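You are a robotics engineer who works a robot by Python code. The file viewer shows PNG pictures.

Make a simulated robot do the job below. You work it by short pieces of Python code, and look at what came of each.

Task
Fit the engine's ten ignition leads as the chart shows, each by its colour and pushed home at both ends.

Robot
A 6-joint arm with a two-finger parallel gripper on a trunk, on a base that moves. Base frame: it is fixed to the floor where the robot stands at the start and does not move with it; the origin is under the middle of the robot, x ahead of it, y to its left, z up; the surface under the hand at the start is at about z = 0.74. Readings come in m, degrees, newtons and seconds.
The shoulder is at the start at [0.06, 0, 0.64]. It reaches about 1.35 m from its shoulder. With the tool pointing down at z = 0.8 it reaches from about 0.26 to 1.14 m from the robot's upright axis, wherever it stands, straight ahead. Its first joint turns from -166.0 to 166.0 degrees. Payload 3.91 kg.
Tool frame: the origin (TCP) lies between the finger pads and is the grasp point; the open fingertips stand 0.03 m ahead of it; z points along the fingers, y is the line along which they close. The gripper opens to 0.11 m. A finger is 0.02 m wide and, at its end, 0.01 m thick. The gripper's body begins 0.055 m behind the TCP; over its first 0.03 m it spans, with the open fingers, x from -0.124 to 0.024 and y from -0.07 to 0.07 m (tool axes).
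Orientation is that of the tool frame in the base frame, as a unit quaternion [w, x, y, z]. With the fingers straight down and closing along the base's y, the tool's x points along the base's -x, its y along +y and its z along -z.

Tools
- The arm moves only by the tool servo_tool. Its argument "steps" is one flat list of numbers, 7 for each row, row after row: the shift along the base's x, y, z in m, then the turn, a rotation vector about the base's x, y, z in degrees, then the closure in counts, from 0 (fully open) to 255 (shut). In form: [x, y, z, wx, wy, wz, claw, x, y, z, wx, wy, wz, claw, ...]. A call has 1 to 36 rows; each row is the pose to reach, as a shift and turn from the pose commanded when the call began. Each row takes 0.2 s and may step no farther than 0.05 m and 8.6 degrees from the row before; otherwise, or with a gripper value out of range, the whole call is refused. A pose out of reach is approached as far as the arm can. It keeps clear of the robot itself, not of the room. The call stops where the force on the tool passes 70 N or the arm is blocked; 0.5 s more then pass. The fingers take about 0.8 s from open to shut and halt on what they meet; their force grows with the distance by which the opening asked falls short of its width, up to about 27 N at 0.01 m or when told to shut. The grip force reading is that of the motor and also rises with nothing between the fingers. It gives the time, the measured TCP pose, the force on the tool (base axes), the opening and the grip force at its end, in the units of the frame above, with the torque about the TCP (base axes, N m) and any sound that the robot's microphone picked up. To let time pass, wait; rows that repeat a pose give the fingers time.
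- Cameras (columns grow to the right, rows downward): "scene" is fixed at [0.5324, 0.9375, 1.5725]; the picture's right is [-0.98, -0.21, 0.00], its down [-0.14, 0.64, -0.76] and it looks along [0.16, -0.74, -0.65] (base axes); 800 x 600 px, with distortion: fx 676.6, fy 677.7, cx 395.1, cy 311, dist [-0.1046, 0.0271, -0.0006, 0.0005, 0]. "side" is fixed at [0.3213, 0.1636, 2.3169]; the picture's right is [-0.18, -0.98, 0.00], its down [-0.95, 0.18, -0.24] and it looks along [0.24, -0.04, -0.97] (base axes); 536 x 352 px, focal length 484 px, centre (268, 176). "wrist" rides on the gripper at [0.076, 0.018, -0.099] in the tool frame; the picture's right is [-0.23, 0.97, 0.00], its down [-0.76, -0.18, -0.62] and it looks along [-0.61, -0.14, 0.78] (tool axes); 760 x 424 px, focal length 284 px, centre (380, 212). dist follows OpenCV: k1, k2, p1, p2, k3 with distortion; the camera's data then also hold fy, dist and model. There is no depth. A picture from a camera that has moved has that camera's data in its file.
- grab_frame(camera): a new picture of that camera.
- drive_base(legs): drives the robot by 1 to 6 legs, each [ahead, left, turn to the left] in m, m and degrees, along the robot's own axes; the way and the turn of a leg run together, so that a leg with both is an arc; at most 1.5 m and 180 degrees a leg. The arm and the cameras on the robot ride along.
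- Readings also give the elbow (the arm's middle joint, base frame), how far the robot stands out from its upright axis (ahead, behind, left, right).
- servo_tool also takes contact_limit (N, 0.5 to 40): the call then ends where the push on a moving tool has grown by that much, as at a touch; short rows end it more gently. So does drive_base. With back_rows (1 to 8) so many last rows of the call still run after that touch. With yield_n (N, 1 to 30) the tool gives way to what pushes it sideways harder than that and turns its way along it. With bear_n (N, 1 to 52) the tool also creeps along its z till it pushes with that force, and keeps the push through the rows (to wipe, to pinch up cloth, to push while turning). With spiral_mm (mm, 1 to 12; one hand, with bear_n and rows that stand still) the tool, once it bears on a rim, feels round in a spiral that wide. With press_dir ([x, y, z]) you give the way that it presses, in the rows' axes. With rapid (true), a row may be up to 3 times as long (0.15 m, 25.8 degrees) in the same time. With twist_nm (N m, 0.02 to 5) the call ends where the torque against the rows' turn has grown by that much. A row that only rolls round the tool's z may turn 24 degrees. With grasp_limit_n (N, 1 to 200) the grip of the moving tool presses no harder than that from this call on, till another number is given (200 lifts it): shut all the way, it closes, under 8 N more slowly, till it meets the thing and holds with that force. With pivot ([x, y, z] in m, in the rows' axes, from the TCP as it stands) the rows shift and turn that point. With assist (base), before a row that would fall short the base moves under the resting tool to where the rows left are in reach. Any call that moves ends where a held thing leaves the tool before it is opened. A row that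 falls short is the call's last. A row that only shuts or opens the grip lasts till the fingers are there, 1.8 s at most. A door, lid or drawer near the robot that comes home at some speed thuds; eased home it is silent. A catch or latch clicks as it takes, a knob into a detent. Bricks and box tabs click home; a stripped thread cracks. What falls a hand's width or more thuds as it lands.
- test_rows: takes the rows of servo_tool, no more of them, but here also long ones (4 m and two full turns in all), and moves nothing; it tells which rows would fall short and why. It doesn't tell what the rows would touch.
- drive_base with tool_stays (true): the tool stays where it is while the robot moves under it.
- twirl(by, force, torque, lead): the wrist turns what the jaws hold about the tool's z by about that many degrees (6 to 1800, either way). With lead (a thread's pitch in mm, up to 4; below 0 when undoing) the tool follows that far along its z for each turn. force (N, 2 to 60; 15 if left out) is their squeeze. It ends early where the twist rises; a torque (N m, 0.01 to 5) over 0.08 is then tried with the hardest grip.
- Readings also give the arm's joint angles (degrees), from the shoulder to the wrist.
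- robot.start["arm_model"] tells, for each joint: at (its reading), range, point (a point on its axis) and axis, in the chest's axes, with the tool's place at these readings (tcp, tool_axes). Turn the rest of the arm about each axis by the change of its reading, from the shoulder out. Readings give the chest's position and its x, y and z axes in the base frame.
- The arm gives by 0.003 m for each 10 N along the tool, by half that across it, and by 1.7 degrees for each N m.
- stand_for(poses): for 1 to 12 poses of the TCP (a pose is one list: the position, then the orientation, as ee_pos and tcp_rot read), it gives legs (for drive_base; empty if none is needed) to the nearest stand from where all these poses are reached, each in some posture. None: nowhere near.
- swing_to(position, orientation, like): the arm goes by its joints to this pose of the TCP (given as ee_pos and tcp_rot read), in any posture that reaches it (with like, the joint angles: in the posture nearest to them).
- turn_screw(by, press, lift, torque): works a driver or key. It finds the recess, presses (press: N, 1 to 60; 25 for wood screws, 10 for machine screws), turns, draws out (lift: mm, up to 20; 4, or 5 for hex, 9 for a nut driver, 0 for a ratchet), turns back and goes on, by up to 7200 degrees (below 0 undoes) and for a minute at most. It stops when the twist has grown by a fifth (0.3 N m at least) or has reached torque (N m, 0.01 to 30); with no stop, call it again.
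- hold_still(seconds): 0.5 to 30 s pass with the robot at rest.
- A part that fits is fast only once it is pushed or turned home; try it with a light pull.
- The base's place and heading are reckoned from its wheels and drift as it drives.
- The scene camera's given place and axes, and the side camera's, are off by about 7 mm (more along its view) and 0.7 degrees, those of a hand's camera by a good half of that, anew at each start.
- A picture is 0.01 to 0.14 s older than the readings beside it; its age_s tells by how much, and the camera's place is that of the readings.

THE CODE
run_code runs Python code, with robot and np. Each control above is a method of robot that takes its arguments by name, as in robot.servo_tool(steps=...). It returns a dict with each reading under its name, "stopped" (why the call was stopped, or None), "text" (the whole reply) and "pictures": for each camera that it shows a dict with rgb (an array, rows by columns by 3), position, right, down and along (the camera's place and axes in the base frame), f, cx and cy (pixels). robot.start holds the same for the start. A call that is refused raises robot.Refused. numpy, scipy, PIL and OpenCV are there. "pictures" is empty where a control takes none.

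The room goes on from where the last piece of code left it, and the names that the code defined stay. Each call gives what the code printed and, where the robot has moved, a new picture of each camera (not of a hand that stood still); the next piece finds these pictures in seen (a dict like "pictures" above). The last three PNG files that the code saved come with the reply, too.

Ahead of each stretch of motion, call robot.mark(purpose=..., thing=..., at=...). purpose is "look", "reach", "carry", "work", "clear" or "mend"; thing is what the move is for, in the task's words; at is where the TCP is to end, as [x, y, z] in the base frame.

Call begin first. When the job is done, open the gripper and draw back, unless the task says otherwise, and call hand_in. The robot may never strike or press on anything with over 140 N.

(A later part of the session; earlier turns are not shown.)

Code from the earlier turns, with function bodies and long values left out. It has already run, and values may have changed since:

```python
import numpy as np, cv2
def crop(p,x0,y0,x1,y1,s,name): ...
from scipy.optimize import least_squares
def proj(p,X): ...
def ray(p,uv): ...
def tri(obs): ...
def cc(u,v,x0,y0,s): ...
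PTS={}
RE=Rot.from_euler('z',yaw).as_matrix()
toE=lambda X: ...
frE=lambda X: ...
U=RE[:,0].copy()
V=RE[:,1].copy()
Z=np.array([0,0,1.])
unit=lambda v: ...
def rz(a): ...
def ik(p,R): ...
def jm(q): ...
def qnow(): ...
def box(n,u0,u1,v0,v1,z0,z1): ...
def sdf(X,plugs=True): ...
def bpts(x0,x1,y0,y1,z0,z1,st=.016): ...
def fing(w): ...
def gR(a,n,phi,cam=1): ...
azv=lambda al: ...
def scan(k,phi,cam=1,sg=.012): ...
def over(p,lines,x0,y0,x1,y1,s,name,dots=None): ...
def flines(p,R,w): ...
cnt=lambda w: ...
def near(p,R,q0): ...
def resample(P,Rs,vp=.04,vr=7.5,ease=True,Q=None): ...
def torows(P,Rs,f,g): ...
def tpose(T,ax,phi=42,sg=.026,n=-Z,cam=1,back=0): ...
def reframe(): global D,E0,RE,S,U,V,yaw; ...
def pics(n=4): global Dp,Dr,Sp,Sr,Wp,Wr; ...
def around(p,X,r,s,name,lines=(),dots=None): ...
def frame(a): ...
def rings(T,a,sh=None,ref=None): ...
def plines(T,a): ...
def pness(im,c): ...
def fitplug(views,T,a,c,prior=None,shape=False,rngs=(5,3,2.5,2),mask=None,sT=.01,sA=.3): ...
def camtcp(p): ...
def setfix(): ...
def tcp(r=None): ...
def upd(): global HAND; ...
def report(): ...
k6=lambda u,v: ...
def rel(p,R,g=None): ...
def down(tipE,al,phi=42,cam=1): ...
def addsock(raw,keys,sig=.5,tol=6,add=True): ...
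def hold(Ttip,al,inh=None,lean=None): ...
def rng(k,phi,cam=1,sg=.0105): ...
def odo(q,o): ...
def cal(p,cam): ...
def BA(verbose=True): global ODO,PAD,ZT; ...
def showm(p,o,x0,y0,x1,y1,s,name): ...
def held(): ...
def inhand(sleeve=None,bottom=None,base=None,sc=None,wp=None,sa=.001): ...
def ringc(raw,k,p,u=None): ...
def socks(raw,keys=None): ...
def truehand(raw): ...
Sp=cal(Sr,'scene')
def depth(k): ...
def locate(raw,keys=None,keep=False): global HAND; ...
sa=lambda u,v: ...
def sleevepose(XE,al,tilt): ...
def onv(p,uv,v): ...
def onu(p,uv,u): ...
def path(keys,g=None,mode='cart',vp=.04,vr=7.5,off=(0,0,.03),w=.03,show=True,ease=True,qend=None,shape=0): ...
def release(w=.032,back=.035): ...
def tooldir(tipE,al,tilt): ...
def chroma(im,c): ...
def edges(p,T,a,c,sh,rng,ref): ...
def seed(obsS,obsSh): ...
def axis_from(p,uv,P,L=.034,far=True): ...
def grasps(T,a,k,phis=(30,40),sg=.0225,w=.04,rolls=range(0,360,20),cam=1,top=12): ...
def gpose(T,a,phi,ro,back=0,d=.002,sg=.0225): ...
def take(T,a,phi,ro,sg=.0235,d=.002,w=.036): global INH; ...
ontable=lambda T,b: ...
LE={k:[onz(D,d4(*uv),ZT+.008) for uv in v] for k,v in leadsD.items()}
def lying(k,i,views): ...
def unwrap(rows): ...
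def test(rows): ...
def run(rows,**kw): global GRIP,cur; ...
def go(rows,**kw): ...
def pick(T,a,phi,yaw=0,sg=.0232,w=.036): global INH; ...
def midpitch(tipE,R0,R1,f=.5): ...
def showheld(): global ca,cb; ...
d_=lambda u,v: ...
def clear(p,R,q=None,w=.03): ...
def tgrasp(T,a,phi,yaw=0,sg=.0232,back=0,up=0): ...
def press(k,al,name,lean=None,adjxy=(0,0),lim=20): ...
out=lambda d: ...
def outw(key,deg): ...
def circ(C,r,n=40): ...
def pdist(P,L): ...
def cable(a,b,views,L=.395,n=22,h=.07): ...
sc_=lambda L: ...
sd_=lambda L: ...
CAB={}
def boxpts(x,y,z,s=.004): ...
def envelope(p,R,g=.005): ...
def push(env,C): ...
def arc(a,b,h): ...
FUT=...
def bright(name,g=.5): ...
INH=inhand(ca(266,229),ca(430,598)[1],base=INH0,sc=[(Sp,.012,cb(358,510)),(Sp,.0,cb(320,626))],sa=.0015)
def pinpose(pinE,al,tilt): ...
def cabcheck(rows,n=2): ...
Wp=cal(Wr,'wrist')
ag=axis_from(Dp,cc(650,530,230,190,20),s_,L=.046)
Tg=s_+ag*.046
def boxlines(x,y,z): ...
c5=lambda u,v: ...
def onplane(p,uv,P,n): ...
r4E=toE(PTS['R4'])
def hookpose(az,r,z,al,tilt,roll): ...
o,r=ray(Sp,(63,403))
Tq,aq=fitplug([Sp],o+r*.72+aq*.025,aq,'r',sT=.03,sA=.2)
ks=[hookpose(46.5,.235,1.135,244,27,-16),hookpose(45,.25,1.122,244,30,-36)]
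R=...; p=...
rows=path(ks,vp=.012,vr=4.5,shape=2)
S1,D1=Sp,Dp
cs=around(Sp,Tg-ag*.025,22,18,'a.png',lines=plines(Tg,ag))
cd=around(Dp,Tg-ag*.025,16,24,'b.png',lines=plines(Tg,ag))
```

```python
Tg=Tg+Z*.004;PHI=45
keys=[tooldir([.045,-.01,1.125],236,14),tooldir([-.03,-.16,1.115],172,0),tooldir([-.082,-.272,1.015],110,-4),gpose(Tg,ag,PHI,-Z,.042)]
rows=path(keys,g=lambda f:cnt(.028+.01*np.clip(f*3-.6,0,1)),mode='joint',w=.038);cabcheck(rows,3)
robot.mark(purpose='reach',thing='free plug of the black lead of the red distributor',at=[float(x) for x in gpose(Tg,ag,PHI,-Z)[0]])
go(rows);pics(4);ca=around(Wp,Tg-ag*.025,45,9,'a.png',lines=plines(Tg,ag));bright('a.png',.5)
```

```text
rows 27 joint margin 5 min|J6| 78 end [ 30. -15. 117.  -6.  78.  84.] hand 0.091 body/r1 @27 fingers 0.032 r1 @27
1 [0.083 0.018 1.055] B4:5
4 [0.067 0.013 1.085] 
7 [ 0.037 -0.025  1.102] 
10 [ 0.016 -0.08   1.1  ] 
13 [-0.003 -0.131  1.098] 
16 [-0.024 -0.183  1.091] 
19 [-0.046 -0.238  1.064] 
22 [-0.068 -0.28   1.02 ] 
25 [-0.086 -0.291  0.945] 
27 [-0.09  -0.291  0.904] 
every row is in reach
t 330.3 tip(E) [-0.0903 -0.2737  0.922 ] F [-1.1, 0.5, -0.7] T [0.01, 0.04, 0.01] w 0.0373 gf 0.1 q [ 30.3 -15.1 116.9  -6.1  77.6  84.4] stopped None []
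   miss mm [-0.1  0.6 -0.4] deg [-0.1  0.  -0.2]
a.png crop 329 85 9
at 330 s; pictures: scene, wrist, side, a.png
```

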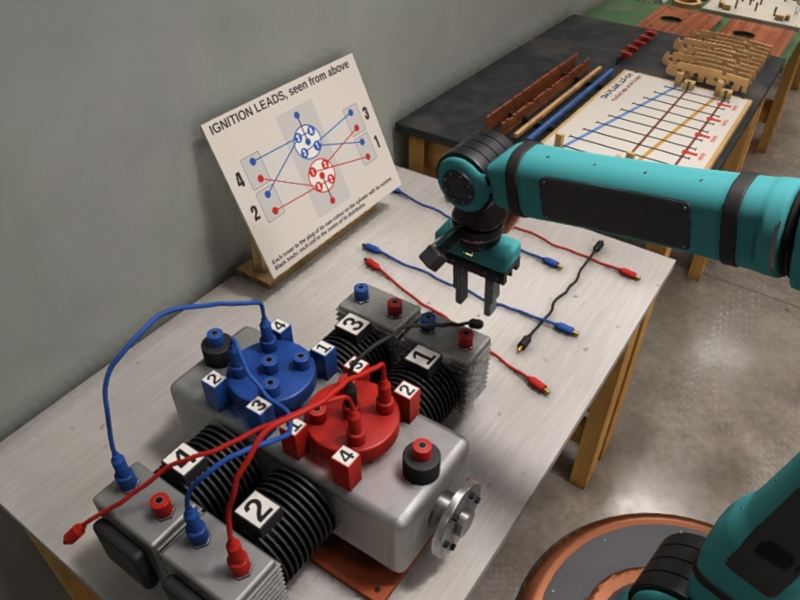

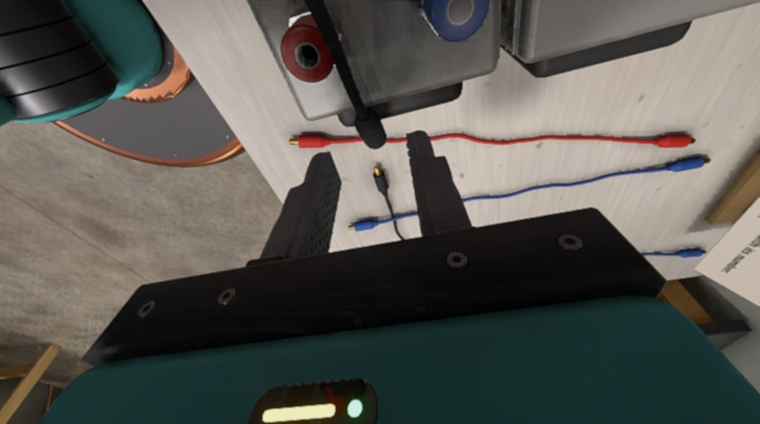

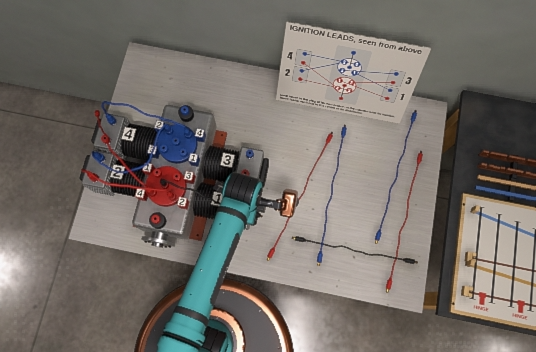

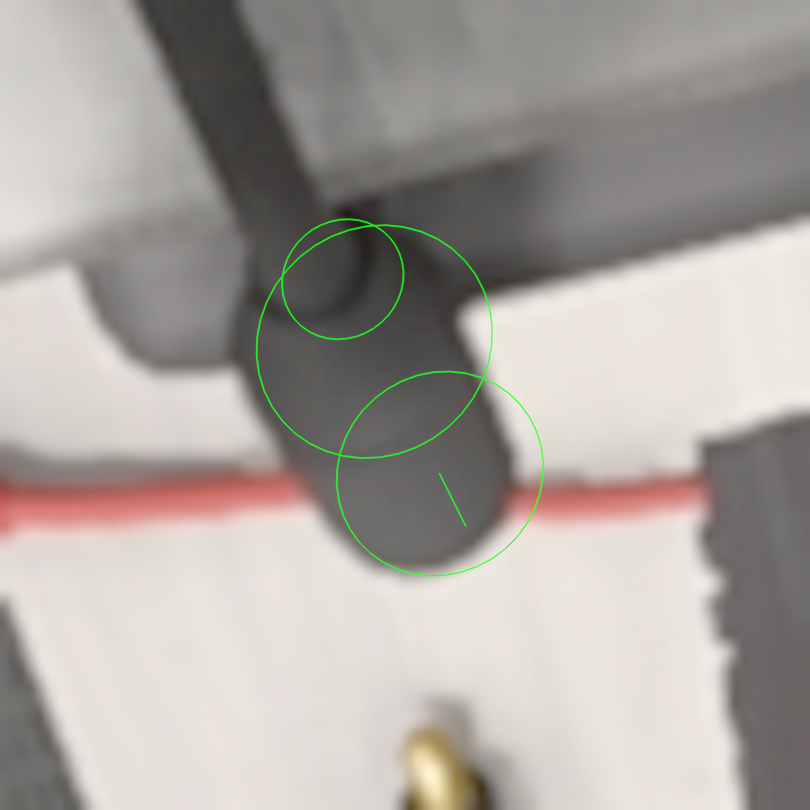

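```python
def manfit(T,a,obs):
    _,e,f=frame(a);C=T-a*.025
    def un(x): b=unit(a+e*x[3]+f*x[4]);return C+x[:3]+b*.025,b
    def res(x):
        Tn,b=un(x);return np.r_[np.concatenate([(proj(p,Tn-b*s)[0]-uv)/sg for p,s,uv,sg in obs]),x[:3]/.01,x[3:]/.3]
    s=least_squares(res,np.zeros(5),x_scale=[.001]*3+[.03]*2);Tn,b=un(s.x);print('tip',toE(Tn),'axis',b@RE,'res',np.round(s.fun[:-5],1));return Tn,b
Tt,at=manfit(Tg,ag,[(Wp,.046,ca(316,268),.4),(Wp,.012,ca(412,470),.4),(S1,.0365,cs(372,366),1.),(S1,.012,cs(462,378),1.),(D1,0,cd(548,441),.7),(D1,.046,cd(258,343),1.)])
p,R=gpose(Tt,at,PHI,-Z,0,.002,.0225);print(clear(p,R,None,.034))
ca=take(Tt,at,PHI,-Z,sg=.0225,d=.0015,w=.034);bright('a.png',.5)
```

```text
tip [-0.0921 -0.2959  0.8693] axis [-0.025  -0.7803 -0.6249] res [-0.   0.1  0.2  0.2 -0.6  0.5  0.2  0.7 -1.3  0.5 -0.6 -0.1]
(np.float64(0.0504), 'body/r1', np.float64(0.0033), 'head1')
rows 4 joint margin 26 min|J6| 73 end [ 30. -14. 121.  -7.  73.  86.] hand 0.051 body/r1 @4 fingers 0.003 head1 @3
t 332.8 tip(E) [-0.0915 -0.2777  0.8808] F [0.3, -0.8, 0.1] T [-0.03, 0.0, -0.03] w 0.0145 gf 26.9 q [ 30.6 -14.6 120.8  -6.6  73.1  85.3] stopped None []
   miss mm [-0.2 -0.3 -1.4] deg [-0.  -0.1  0.2]
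a.png crop 341 131 14
at 333 s; pictures: scene, wrist, side, a.png
```

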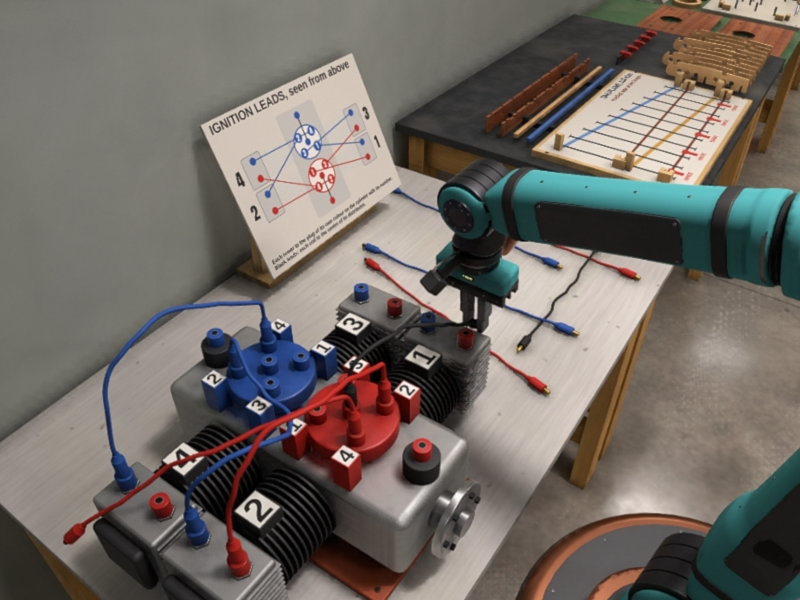

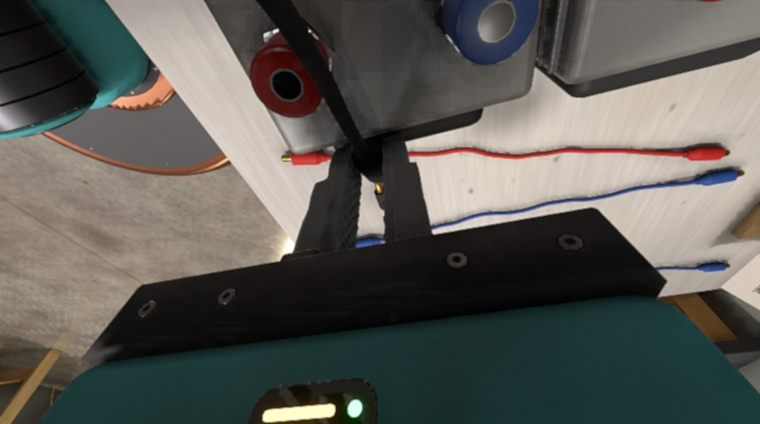

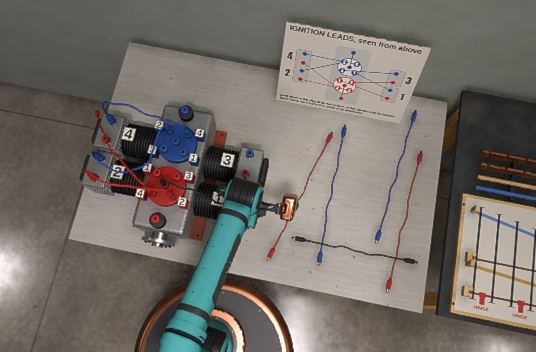

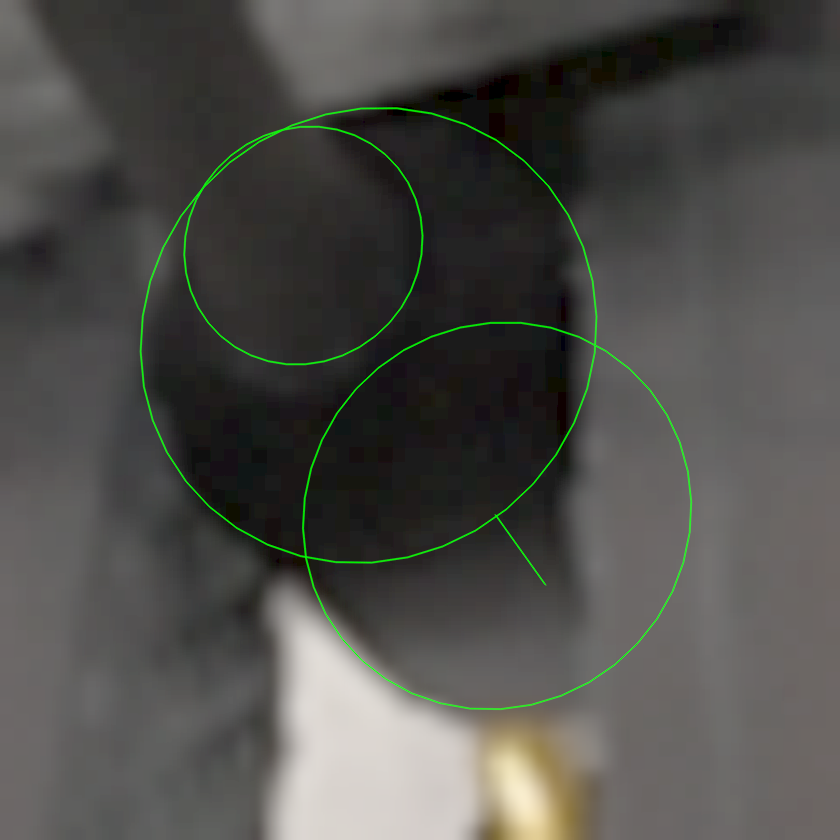

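```python
INH0=INH;INH=inhand(ca(298,268),ca(490,725)[1],sa=.0015)
AL=75;p0,R0=tcp();R1=hold(PTS['Rcoil'],AL)[1];tipE=toE(p0+R0[:,2]*.03)
keys=[midpitch(tipE+[0,.012,.06],R0,R1,.15),midpitch([-.125,-.19,1.03],R0,R1,.55),hold(frE([-.185,-.08,1.04]),AL),hold(PTS['Rcoil']+Z*.055-U*.006-V*.012,AL),hold(PTS['Rcoil']+Z*.016,AL)]
rows=path(keys,vp=.03,w=.015);cabcheck(rows,3)
robot.mark(purpose='carry',thing='black lead to the red coil',at=[float(x) for x in keys[-1][0]])
go(rows);pics(4);o=locate(Wr);Wp=cal(Wr,'wrist');depth('Rcoil');showheld();bright('a.png',.5)
```

```text
inhand d [-0.7 -0.2] tilt 0.2 scene off [0. 0. 0.] res [ 0.3 -0.  -0. ] [-0.0173  0.      0.0443] [-0.7047 -0.      0.7095]
rows 16 joint margin 20 min|J6| 69 end [ 16. -28. 127.  45.  69.  99.] hand 0.065 body/r1 @1 fingers 0.007 head1 @1
1 [-0.091 -0.295  0.883] 
4 [-0.101 -0.261  0.962] 
7 [-0.132 -0.188  1.015] 
10 [-0.175 -0.103  1.038] 
13 [-0.182 -0.024  1.009] 
16 [-0.172 -0.     0.954] 
16 [-0.172 -0.     0.954] 
every row is in reach
t 337.2 tip(E) [-0.171   0.0026  0.9787] F [-0.3, -0.8, 0.1] T [-0.04, 0.0, 0.01] w 0.0145 gf 26.6 q [ 16.4 -28.  126.8  44.6  69.1  99. ] stopped None []
   miss mm [0.2 0.6 2.4] deg [-0.   0.2 -0.1]
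{'R3': [0.7, 1.0], 'R1': [0.6, 0.7]}
pose fix mm [ 0.2  0.5 -0.1] res px 0.06
depth -18.3 mm, off [0.4 1. ]
a.png crop 342 132 12
b.png crop 390 391 12
at 337 s; pictures: scene, wrist, side, b.png, a.png
```

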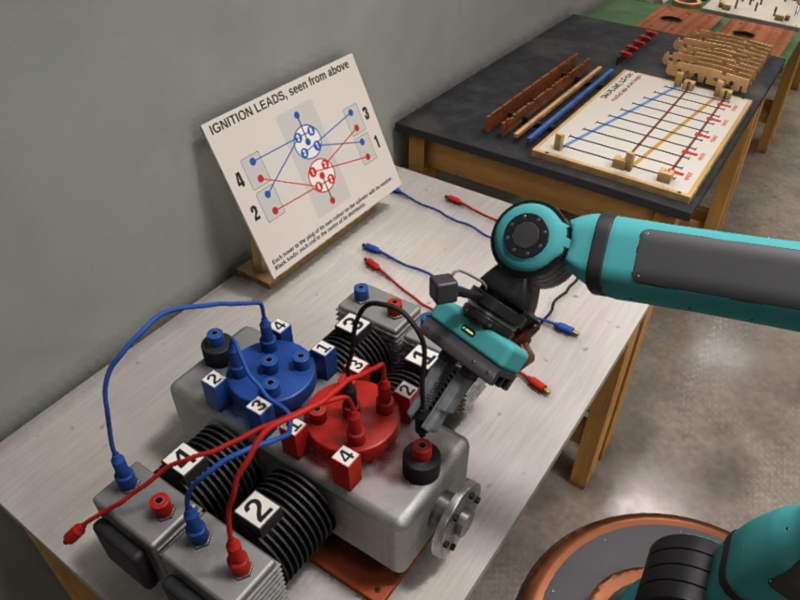

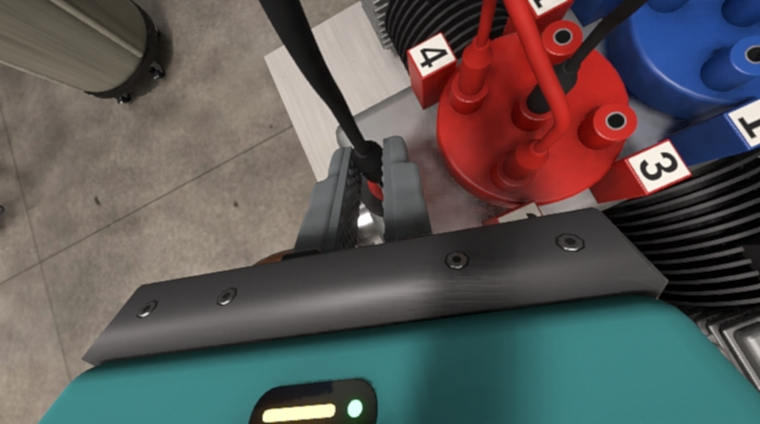

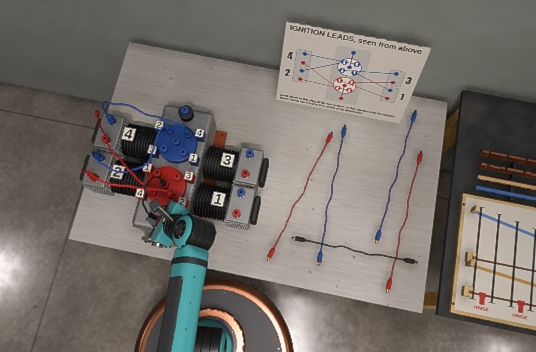

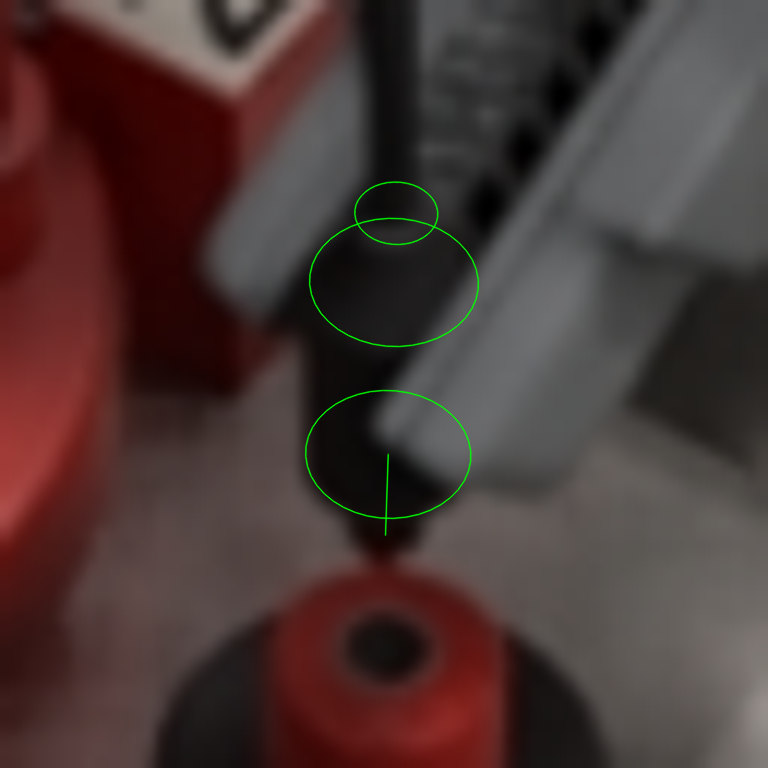

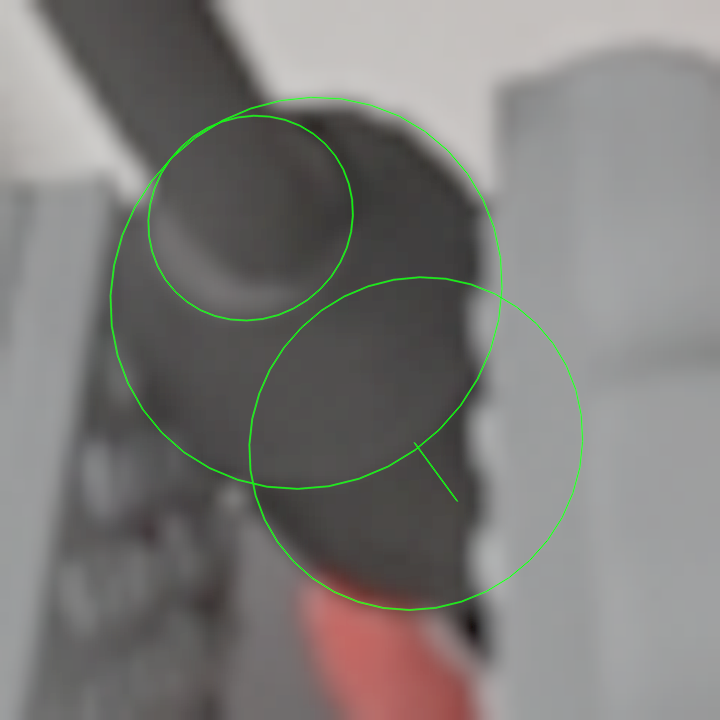

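```python
ok=press('Rcoil',AL,'black lead into the red coil');pics(4);crop(Sp,300,250,560,500,4,'a.png');crop(Dp,70,90,230,260,7,'b.png')
```

```text
t 340.1 tip(E) [-0.1719  0.0022  0.9497] F [0.9, 0.2, 3.1] T [0.07, -0.08, 0.02] w 0.0145 gf 27.1 q [ 16.7 -27.9 129.9  46.   66.8  96.1] stopped stopped in row 11: the force on the tool changed by as much as was asked; the commanded pose now lies on the row's line, as far along as the tool got ['heard: snap', "stopped in row 11: the force on the tool changed by as much as was asked; the commanded pose now lies on the row's line, as far along as the tool got"]
   miss mm [-0.9  0.5  7.3] deg [ 0.2 -0.3 -0.1]
depth 10.6 mm, off [-0.6  0.6]
t 341.1 tip(E) [-0.1718  0.0025  0.9503] F [-0.2, -0.3, -7.2] T [-0.1, 0.07, -0.02] w 0.0145 gf 27.2 q [ 16.6 -27.8 129.7  45.7  67.   96.4] stopped None []
   miss mm [ 0.3  0.3 -2.2] deg [-0.1  0.4  0. ]
depth 10.0 mm, off [-0.5  0.9]
HOME
at 341 s; pictures: scene, wrist, side, a.png, b.png
```

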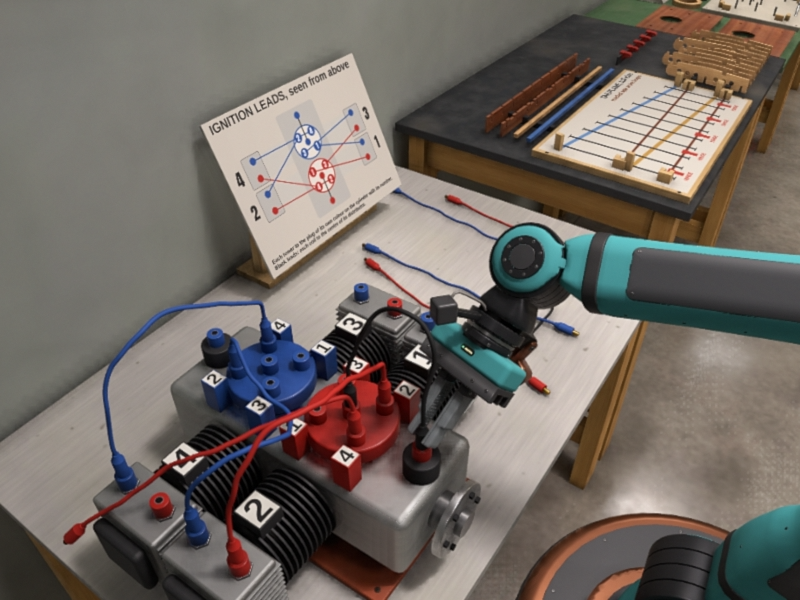

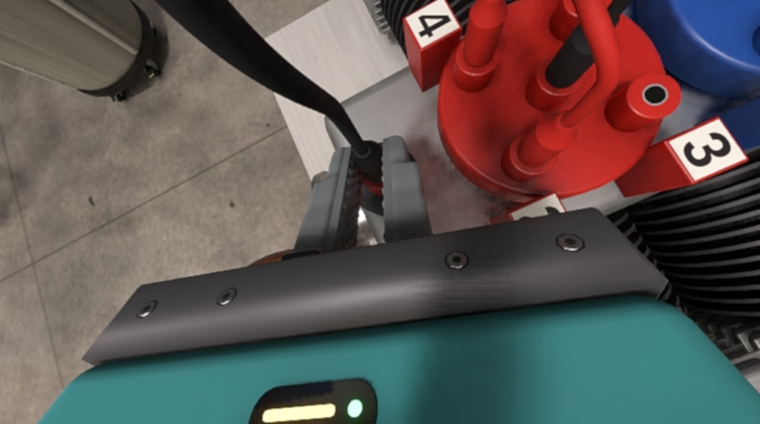

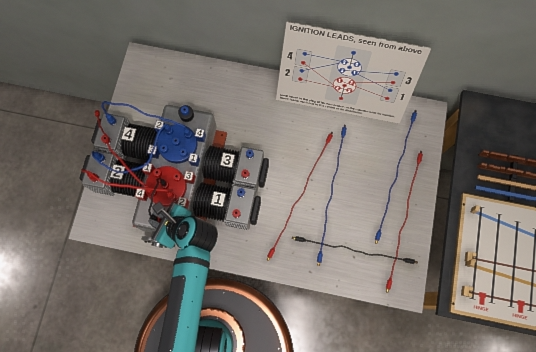

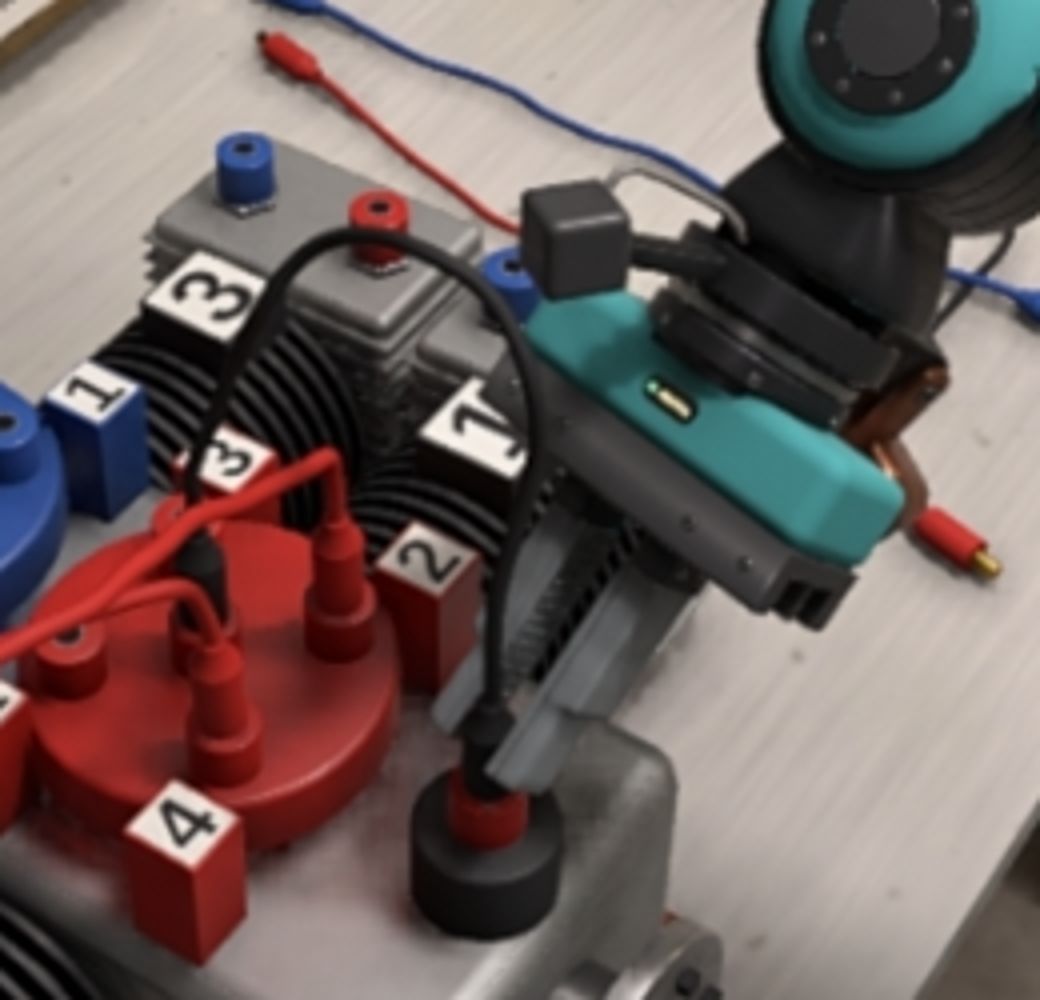

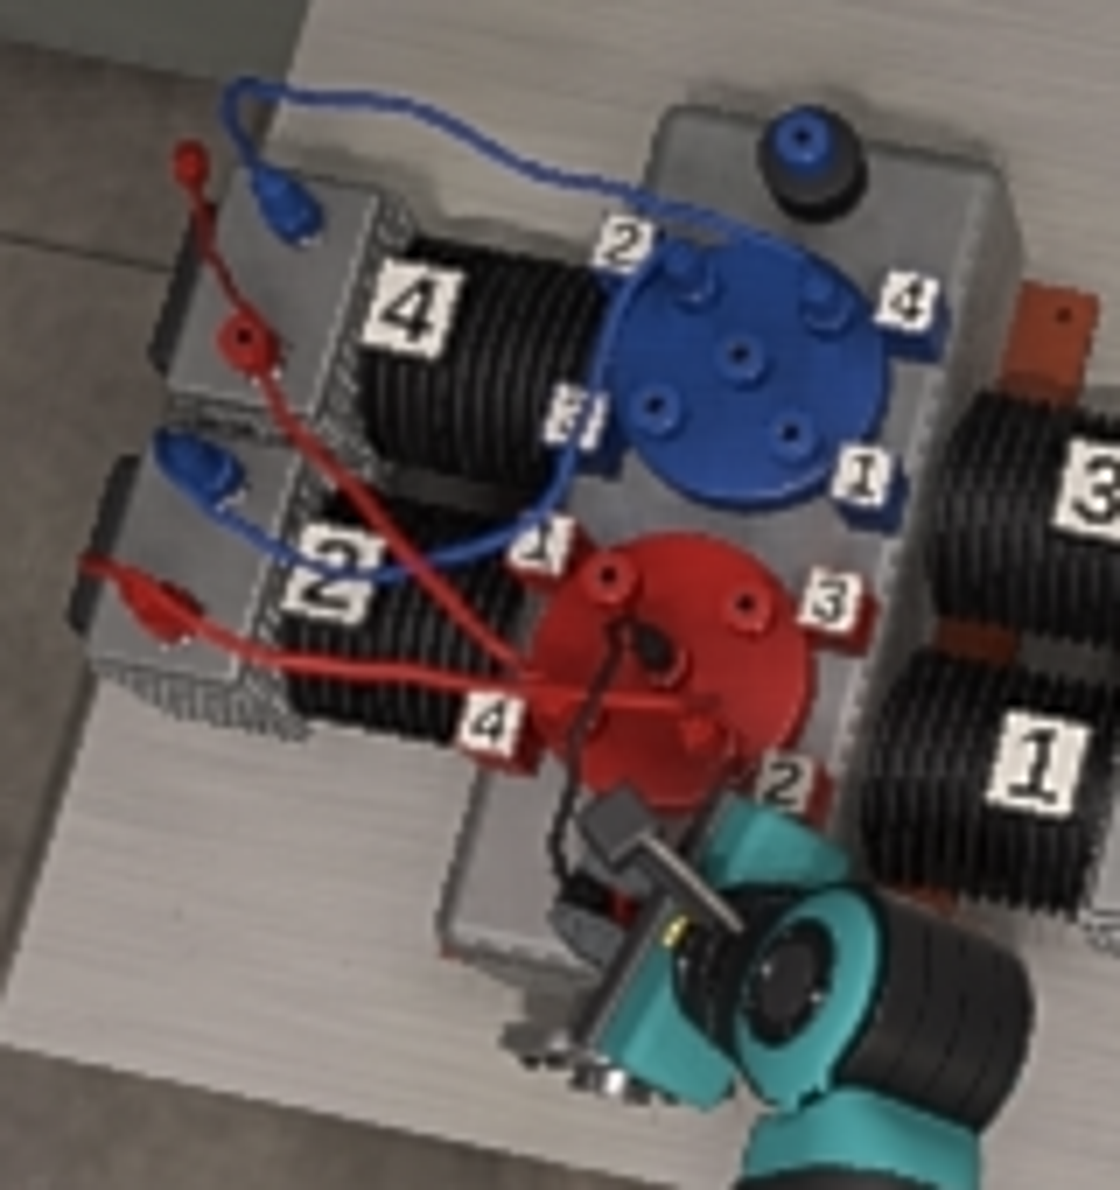

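```python
PTS['_t']=frE([.115,.285,.85])-Z*.034
sS=np.array([(355,412),(352,399),(343,396),(315,404),(290,414),(262,427),(215,451),(170,464),(140,487),(105,513),(86,523)],float)
sD=np.array([cc(u,v,70,90,7) for u,v in [(555,708),(520,672),(460,615),(390,540),(320,460),(270,395),(245,310),(208,240),(195,185)]])
X=tri([(Sp,sS[-1]),(Dp,sD[-1])]);print(toE(X[0]),X[1]);PTS['_t']=X[0]-Z*.034
CAB['R4']=cable('R4','_t',[(Sp,sS),(Dp,sD)]);del PTS['_t'];print(np.round(toE(CAB['R4'])[::2],3).tolist())
CAB['RC']=arc('RC','Rcoil',.135)-V*.008*np.sin(np.linspace(0,np.pi,22))[:,None]
BOXV=boxpts((-.125,-.083),(-.045,.045),(-.125,-.052),.008)
def dense(C,n=4): t=np.linspace(0,len(C)-1,len(C)*n);return np.array([np.interp(t,np.arange(len(C)),C[:,j]) for j in range(3)]).T
def hookrisk(p,R,C):
    """smallest sideways distance from the copper box of cable points that are higher than its lower inner edge"""
    Xb=BOXV@R.T+p;zl=(p+R@np.array([-.083,0,-.052]))[2];C=dense(C);C=C[C[:,2]>zl-.005]
    if not len(C): return 9
    return np.linalg.norm(C[:,None,:2]-Xb[None,:,:2],axis=2).min()
for k in ('B1','BC','R3','B3','R1','Bcoil'):
    print('---',k)
    for al in list(range(-120,-44,10))+([45,60,75,90,105,120,135] if k!='Bcoil' else [75,90,105,120]):
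        R=gR(-Z,azv(al),42);p=PTS[k]+Z*.0115-R[:,2]*.03;s=ik(p,R)
        if not s or jm(s[0])<2: continue
        c=clear(p,R,s[0],.03)
        if c[0]<0.004: continue
        e=envelope(p,R);A={**CAB,**{n:C for n,C in FUT.items() if n!='RC' and n!=k and not(k=='Bcoil' and n=='BC')}}
        print(al,'%.0f %s'%(c[0]*1000,c[1]),'| push',' '.join('%s:%.0f'%(n,push(e,C)*1000) for n,C in A.items() if push(e,C)>0),'| box near',' '.join('%s:%.0f'%(n,hookrisk(p,R,C)*1000) for n,C in A.items() if hookrisk(p,R,C)<.025))
```

```text
[0.117  0.2815 0.8708] [array([0.1, 0. ]), array([-0., -0.])]
R4 cost 20 len 0.397
[[-0.097, 0.03, 0.978], [-0.093, 0.042, 1.01], [-0.074, 0.074, 1.012], [-0.053, 0.105, 1.004], [-0.032, 0.134, 0.993], [-0.011, 0.164, 0.981], [0.016, 0.188, 0.97], [0.041, 0.209, 0.951], [0.062, 0.231, 0.927], [0.082, 0.253, 0.904], [0.105, 0.273, 0.882]]
--- B1
-120 10 blk/plugB2 | push B4:46 B3:25 BC:22 | box near B4:1
-110 12 blk/plugB2 | push B4:46 B3:30 BC:15 | box near B4:0
-100 21 body/plugB2 | push B4:22 B3:32 BC:12 | box near B4:0 R4:20
-90 22 body/plugB2 | push B4:10 B3:33 BC:7 | box near B4:9 R4:2
-80 22 copper/post | push R4:10 B3:25 | box near B2:10 R4:0
-70 18 copper/post | push B2:11 R4:25 B3:19 R1:7 | box near B2:0 R4:0
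-60 14 copper/post | push B2:29 R4:38 B3:13 R1:15 | box near R2:23 B2:0 R4:0
-50 5 copper/post | push R2:7 B2:31 R4:41 B3:11 R1:22 | box near R2:1 B2:1 R4:0 R1:22
45 23 copper/post | push B3:6 R1:45 R3:50 | box near R1:0 R3:8
60 38 copper/r3 | push B3:10 R1:13 R3:45 | box near R1:1 R3:0
75 36 copper/r3 | push B3:18 R3:48 | box near B3:20 R3:0
90 37 copper/b3 | push B3:37 R3:27 | box near B3:0 R3:0
105 34 copper/r3 | push B3:51 | box near B3:0 R3:22
120 36 copper/b3 | push B3:45 | box near B3:0
135 32 body/plugB4 | push B3:28 | box near B3:19
--- BC
-120 34 body/plugB2 | push B2:10 B4:42 | box near B4:1
-110 35 copper/plugb4 | push B2:10 B4:51 | box near B4:0
-100 38 body/plugB2 | push B2:12 B4:48 B3:4 | box near B4:0 R4:22
-90 37 copper/plugb4 | push B2:14 B4:37 B3:6 | box near B4:0 R4:2
-80 39 copper/plugb4 | push B2:12 B4:27 R4:4 B3:11 | box near B4:5 R4:1
-70 34 copper/post | push B2:14 B4:16 R4:17 B3:16 | box near B2:12 R4:0
-60 22 copper/post | push B2:12 B4:8 R4:29 B3:21 | box near B2:2 R4:0
-50 16 copper/post | push B2:22 R4:36 B3:25 | box near B2:1 R4:0
45 14 copper/dist | push B3:28 R1:27 B1:44 R3:44 | box near R1:1 B1:0 R3:0
60 22 copper/post | push B3:35 B1:51 R3:47 | box near B3:17 R1:15 B1:1 R3:0
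75 39 copper/lab3 | push B4:6 B3:48 B1:35 R3:33 | box near B3:0 B1:0 R3:0
90 39 copper/lab3 | push B4:10 B3:49 B1:20 | box near B3:0 B1:18 R3:10
105 37 body/plugB4 | push B4:15 B3:31 B1:8 | box near B3:0
120 33 body/plugB4 | push B4:22 B3:17 | box near B3:21
135 32 body/plugB4 | push B4:24 B3:3 | box near 
--- R3
-120 14 copper/post | push B4:8 B3:16 R1:11 | box near B2:3 B4:1 R4:23
-110 18 copper/post | push R4:4 B3:7 R1:17 | box near B2:14 R4:1
-100 22 copper/post | push B2:5 R4:28 R1:24 | box near B2:1 R4:0
-90 22 body/plugR4 | push B2:26 R4:35 RC:7 R1:31 | box near R2:22 B2:0 R4:0
-80 21 body/plugR4 | push R2:16 B2:39 R4:27 RC:12 R1:34 | box near R2:1 B2:0 R4:0
-70 12 blk/plugR4 | push R2:28 B2:29 R4:17 RC:15 R1:32 | box near R2:0 B2:1 R4:0
-60 10 blk/plugR4 | push R2:45 B2:7 R4:16 RC:19 R1:28 | box near R2:0 B2:0 R4:2
-50 8 blk/plugR4 | push R2:45 R4:16 RC:25 R1:25 | box near R2:0 B2:19 R4:12
45 32 body/plugR2 | push R1:34 | box near R1:5
60 39 copper/lab1 | push R1:48 | box near R1:0
75 32 copper/b1 | push R1:42 B1:4 | box near R1:1 B1:3
90 38 copper/b1 | push R1:27 B1:43 | box near R1:1 B1:0
105 32 copper/b1 | push R1:12 B1:46 | box near B3:25 B1:0
120 39 copper/lab3 | push B3:24 R1:6 B1:52 | box near B3:0 B1:2
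135 23 copper/post | push B3:48 R1:3 B1:50 | box near B3:0 B1:19
--- B3
-110 23 copper/plugb4 | push B2:10 B4:42 | box near B4:0 R4:17
-100 21 copper/plugb4 | push B2:7 B4:20 R4:10 | box near B4:0 R4:0
-90 17 copper/plugb2 | push B2:8 B4:7 R4:20 | box near B2:14 B4:14 R4:1
-80 19 copper/plugb2 | push B2:9 R4:29 | box near B2:1 R4:0
-70 20 copper/plugb2 | push B2:24 R4:29 | box near R2:23 B2:1 R4:0
-60 16 copper/plugb2 | push R2:9 B2:39 R4:26 | box near R2:4 B2:0 R4:0
-50 29 copper/plugb2 | push R2:21 B2:45 R4:14 | box near R2:1 B2:0 R4:1
60 14 copper/post | push R1:26 B1:30 R3:45 | box near R1:0 B1:0 R3:0
75 19 copper/post | push B1:47 R3:48 | box near B1:0 R3:0
90 22 body/plugB4 | push B1:44 R3:16 BC:7 | box near B1:0 R3:0
105 17 blk/plugB4 | push B4:4 B1:34 BC:12 | box near B1:12
120 10 blk/plugB4 | push B4:10 B1:18 BC:22 | box near 
135 7 blk/plugB4 | push B4:18 B1:10 BC:37 | box near BC:21
--- R1
-110 12 copper/plugb2 | push R4:28 | box near B2:5 R4:0
-100 15 copper/plugb2 | push B2:21 R4:28 | box near B2:0 R4:1
-90 14 copper/plugr2 | push R2:4 B2:43 R4:19 | box near R2:1 B2:0 R4:0
-80 12 copper/plugb2 | push R2:28 B2:31 R4:8 | box near R2:0 B2:1 R4:1
-70 17 copper/plugr2 | push R2:47 B2:17 R4:10 | box near R2:0 B2:0 R4:15
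-60 15 copper/plugr2 | push R2:42 B2:11 R4:10 | box near R2:0 B2:1
-50 35 body/plugR4 | push R2:48 R4:13 | box near R2:0 B2:11
45 7 blk/plugR2 | push R2:18 RC:43 R3:11 | box near RC:15
60 10 blk/plugR2 | push R2:12 RC:26 R3:19 | box near 
75 17 blk/plugR2 | push R2:5 RC:15 R3:36 | box near B1:24 R3:6
90 22 body/plugR2 | push RC:7 B1:25 R3:45 | box near B1:0 R3:0
105 19 copper/post | push B1:49 R3:43 | box near B3:14 B1:0 R3:0
120 14 copper/post | push B3:32 B1:41 R3:28 | box near B3:0 B1:0 R3:1
--- Bcoil
-110 58 body/plugB2 | push  | box near 
-100 49 body/plugB2 | push  | box near 
-90 38 copper/plugb4 | push  | box near B4:22
-80 30 body/plugB2 | push B4:14 | box near B4:0
-70 20 body/plugB2 | push B4:33 | box near B4:0
-60 16 body/plugB2 | push B4:45 | box near B4:1
-50 9 copper/post | push B4:41 | box near B2:15 B4:0
75 25 body/plugB4 | push B3:8 | box near B3:2
90 39 body/plugB4 | push  | box near 
105 53 body/plugB4 | push  | box near 
120 66 body/plugB4 | push  | box near
at 341 s; pictures: none, as the robot has not moved
```

```python
Tt,at=lying('bA',1,[Sp,Dp])
around(Sp,Tt-at*.025,20,18,'a.png',lines=plines(Tt,at));around(Dp,Tt-at*.025,14,24,'b.png',lines=plines(Tt,at))
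for phi in (42,45):
  for yw in (-10,0,10):
    p,R=tgrasp(Tt,at,phi,yw);s=ik(p,R);print(phi,yw,[np.round(q) for q in s[:1]],clear(p,R,s[0],.036))
print(toE(LE['rB'][1]),toE(LE['rB'][0]))
```

```text
fit n [21, 13] rms px 0.17 tip [ 0.2999 -0.5044  0.7476] axis [ 0.9999  0.0046 -0.0109] 
a.png crop 351 228 18
b.png crop 329 117 24
42 -10 [array([ 47.,  17., 109.,  59.,  13., -68.])] (np.float64(0.0155), 'cam/table', np.float64(0.0005), 'table')
42 0 [array([ 49.,  18., 108.,  65.,  22., -82.])] (np.float64(0.0155), 'cam/table', np.float64(0.0005), 'table')
42 10 [array([ 51.,  20., 106.,  65.,  31., -90.])] (np.float64(0.0155), 'cam/table', np.float64(0.0005), 'table')
45 -10 [array([ 47.,  18., 108.,  44.,  15., -53.])] (np.float64(0.0235), 'cam/table', np.float64(0.0005), 'table')
45 0 [array([ 49.,  18., 106.,  55.,  23., -72.])] (np.float64(0.0235), 'cam/table', np.float64(0.0005), 'table')
45 10 [array([ 51.,  20., 104.,  58.,  31., -83.])] (np.float64(0.0235), 'cam/table', np.float64(0.0005), 'table')
[ 0.2651 -0.4656  0.7482] [-0.2055 -0.3388  0.7482]
at 341 s; pictures: a.png, b.png
```

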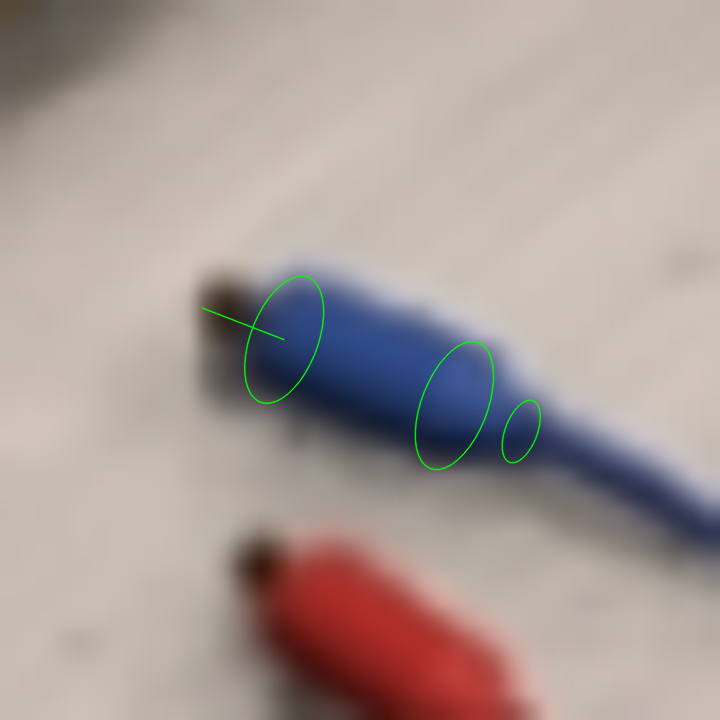

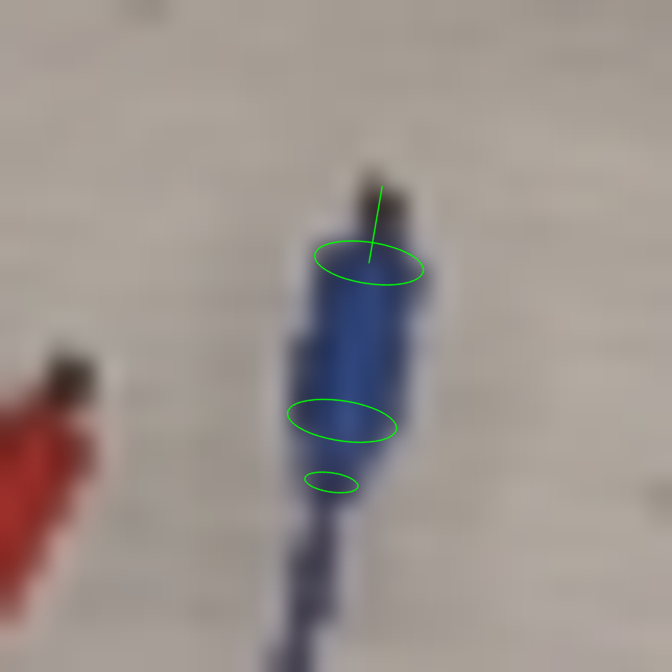

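```python
PHI,YW=42,0
pre=tgrasp(Tt,at,PHI,YW,back=.03,up=.025)
k0=release(w=.03)
keys=[k0,tooldir([-.19,-.095,1.015],80,32),tooldir([-.08,-.27,1.03],120,2),tooldir([.12,-.46,.92],170,-32),pre]
rows=path(keys,g=lambda f:cnt(.03+.008*min(1,f*2)),w=.036,mode='joint');cabcheck(rows,3)
robot.mark(purpose='reach',thing='blue lead on the table',at=[float(x) for x in tgrasp(Tt,at,PHI,YW)[0]])
go(rows);pics(4)
Tt,at=fitplug([Wp],Tt,at,'b',prior=ontable,sT=.004,sA=.15)
around(Wp,Tt-at*.025,50,8,'a.png',lines=plines(Tt,at))
```

```text
t 341.7 tip(E) [-0.1706  0.0012  0.951 ] F [-0.1, 0.0, -0.5] T [-0.02, -0.01, 0.0] w 0.0301 gf 0.2 q [ 16.7 -27.7 129.6  45.6  67.2  96.4] stopped None []
   miss mm [ 0.6 -1.7  2.7] deg [-0.   0.2 -0.1]
rows 26 joint margin 19 min|J6| 24 end [ 50.  14. 108.  58.  24. -75.] hand 0.061 cam/table @26 fingers 0.010 plugRcoil @1
1 [-0.174 -0.009  0.946] RC:8
4 [-0.189 -0.108  0.995] 
7 [-0.145 -0.188  1.007] 
10 [-0.095 -0.255  1.015] 
13 [-0.024 -0.336  1.005] 
16 [ 0.051 -0.402  0.972] 
19 [ 0.122 -0.453  0.931] 
22 [ 0.199 -0.487  0.873] 
25 [ 0.268 -0.504  0.806] 
26 [ 0.277 -0.504  0.797] 
every row is in reach
t 348.1 tip(E) [ 0.2543 -0.5038  0.7928] F [-1.3, -0.3, -1.0] T [0.03, -0.02, -0.04] w 0.0377 gf 0.1 q [ 50.2  13.8 108.1  57.3  24.2 -74.9] stopped None []
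   miss mm [ 0.3  0.9 -0.2] deg [-0.2  0.5  0.1]
fit n [57] rms px 0.20 tip [ 0.2999 -0.5054  0.7475] axis [ 1.     -0.0075 -0.004 ] 
a.png crop 313 45 8
at 348 s; pictures: scene, wrist, side, a.png
```

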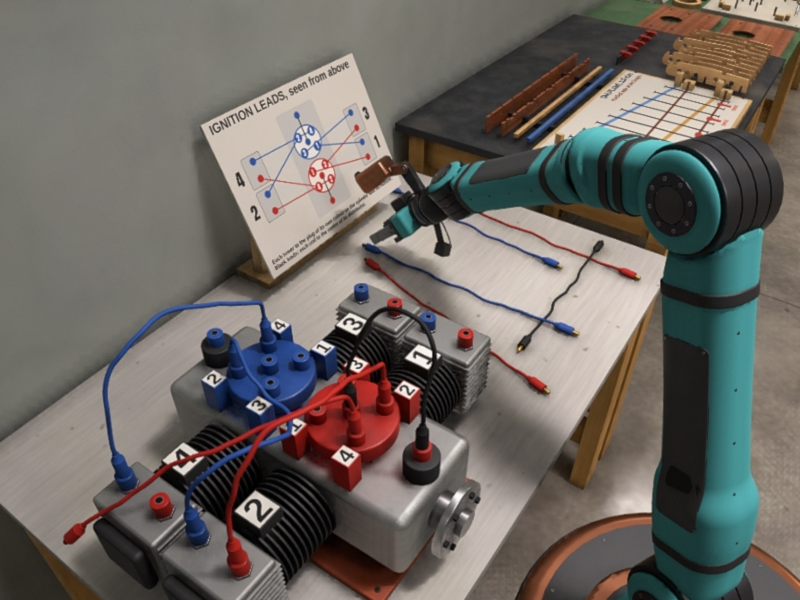

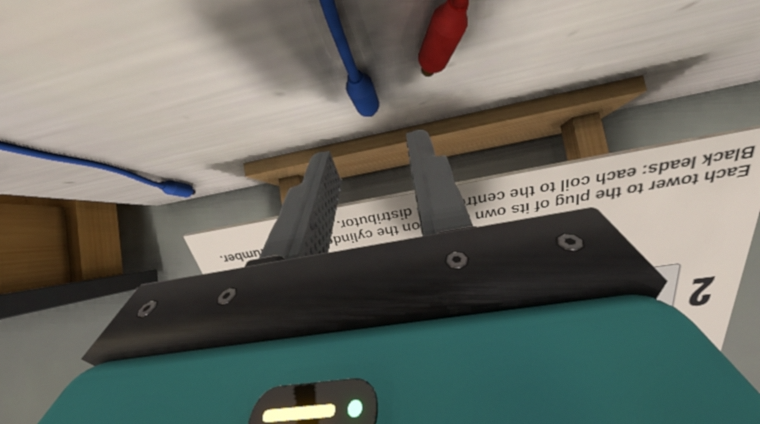

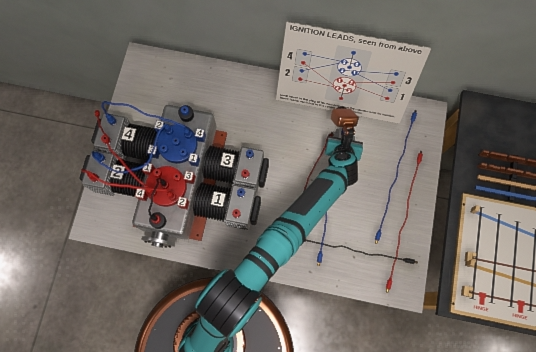

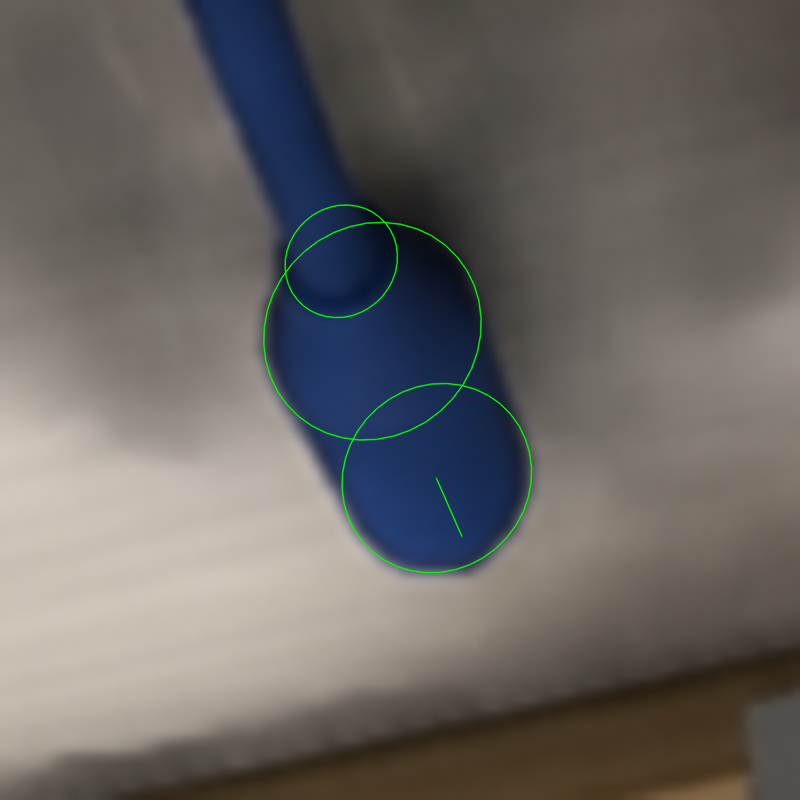

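```python
ca=pick(Tt,at,PHI,YW,w=.031);bright('a.png',.65)
```

```text
rows 4 joint margin 39 min|J6| 21 end [ 49.  18. 108.  65.  21. -82.] hand 0.015 cam/table @4 fingers 0.001 table @4
t 349.8 tip(E) [ 0.2761 -0.5062  0.748 ] F [0.0, 0.0, -0.8] T [0.01, 0.03, 0.05] w 0.0144 gf 27.3 q [ 49.4  17.6 108.2  66.4  21.6 -83.1] stopped None []
   miss mm [-1.  -0.8 -0.2] deg [ 0.2 -0.3  0.2]
a.png crop 341 128 14
at 350 s; pictures: scene, wrist, side, a.png
```

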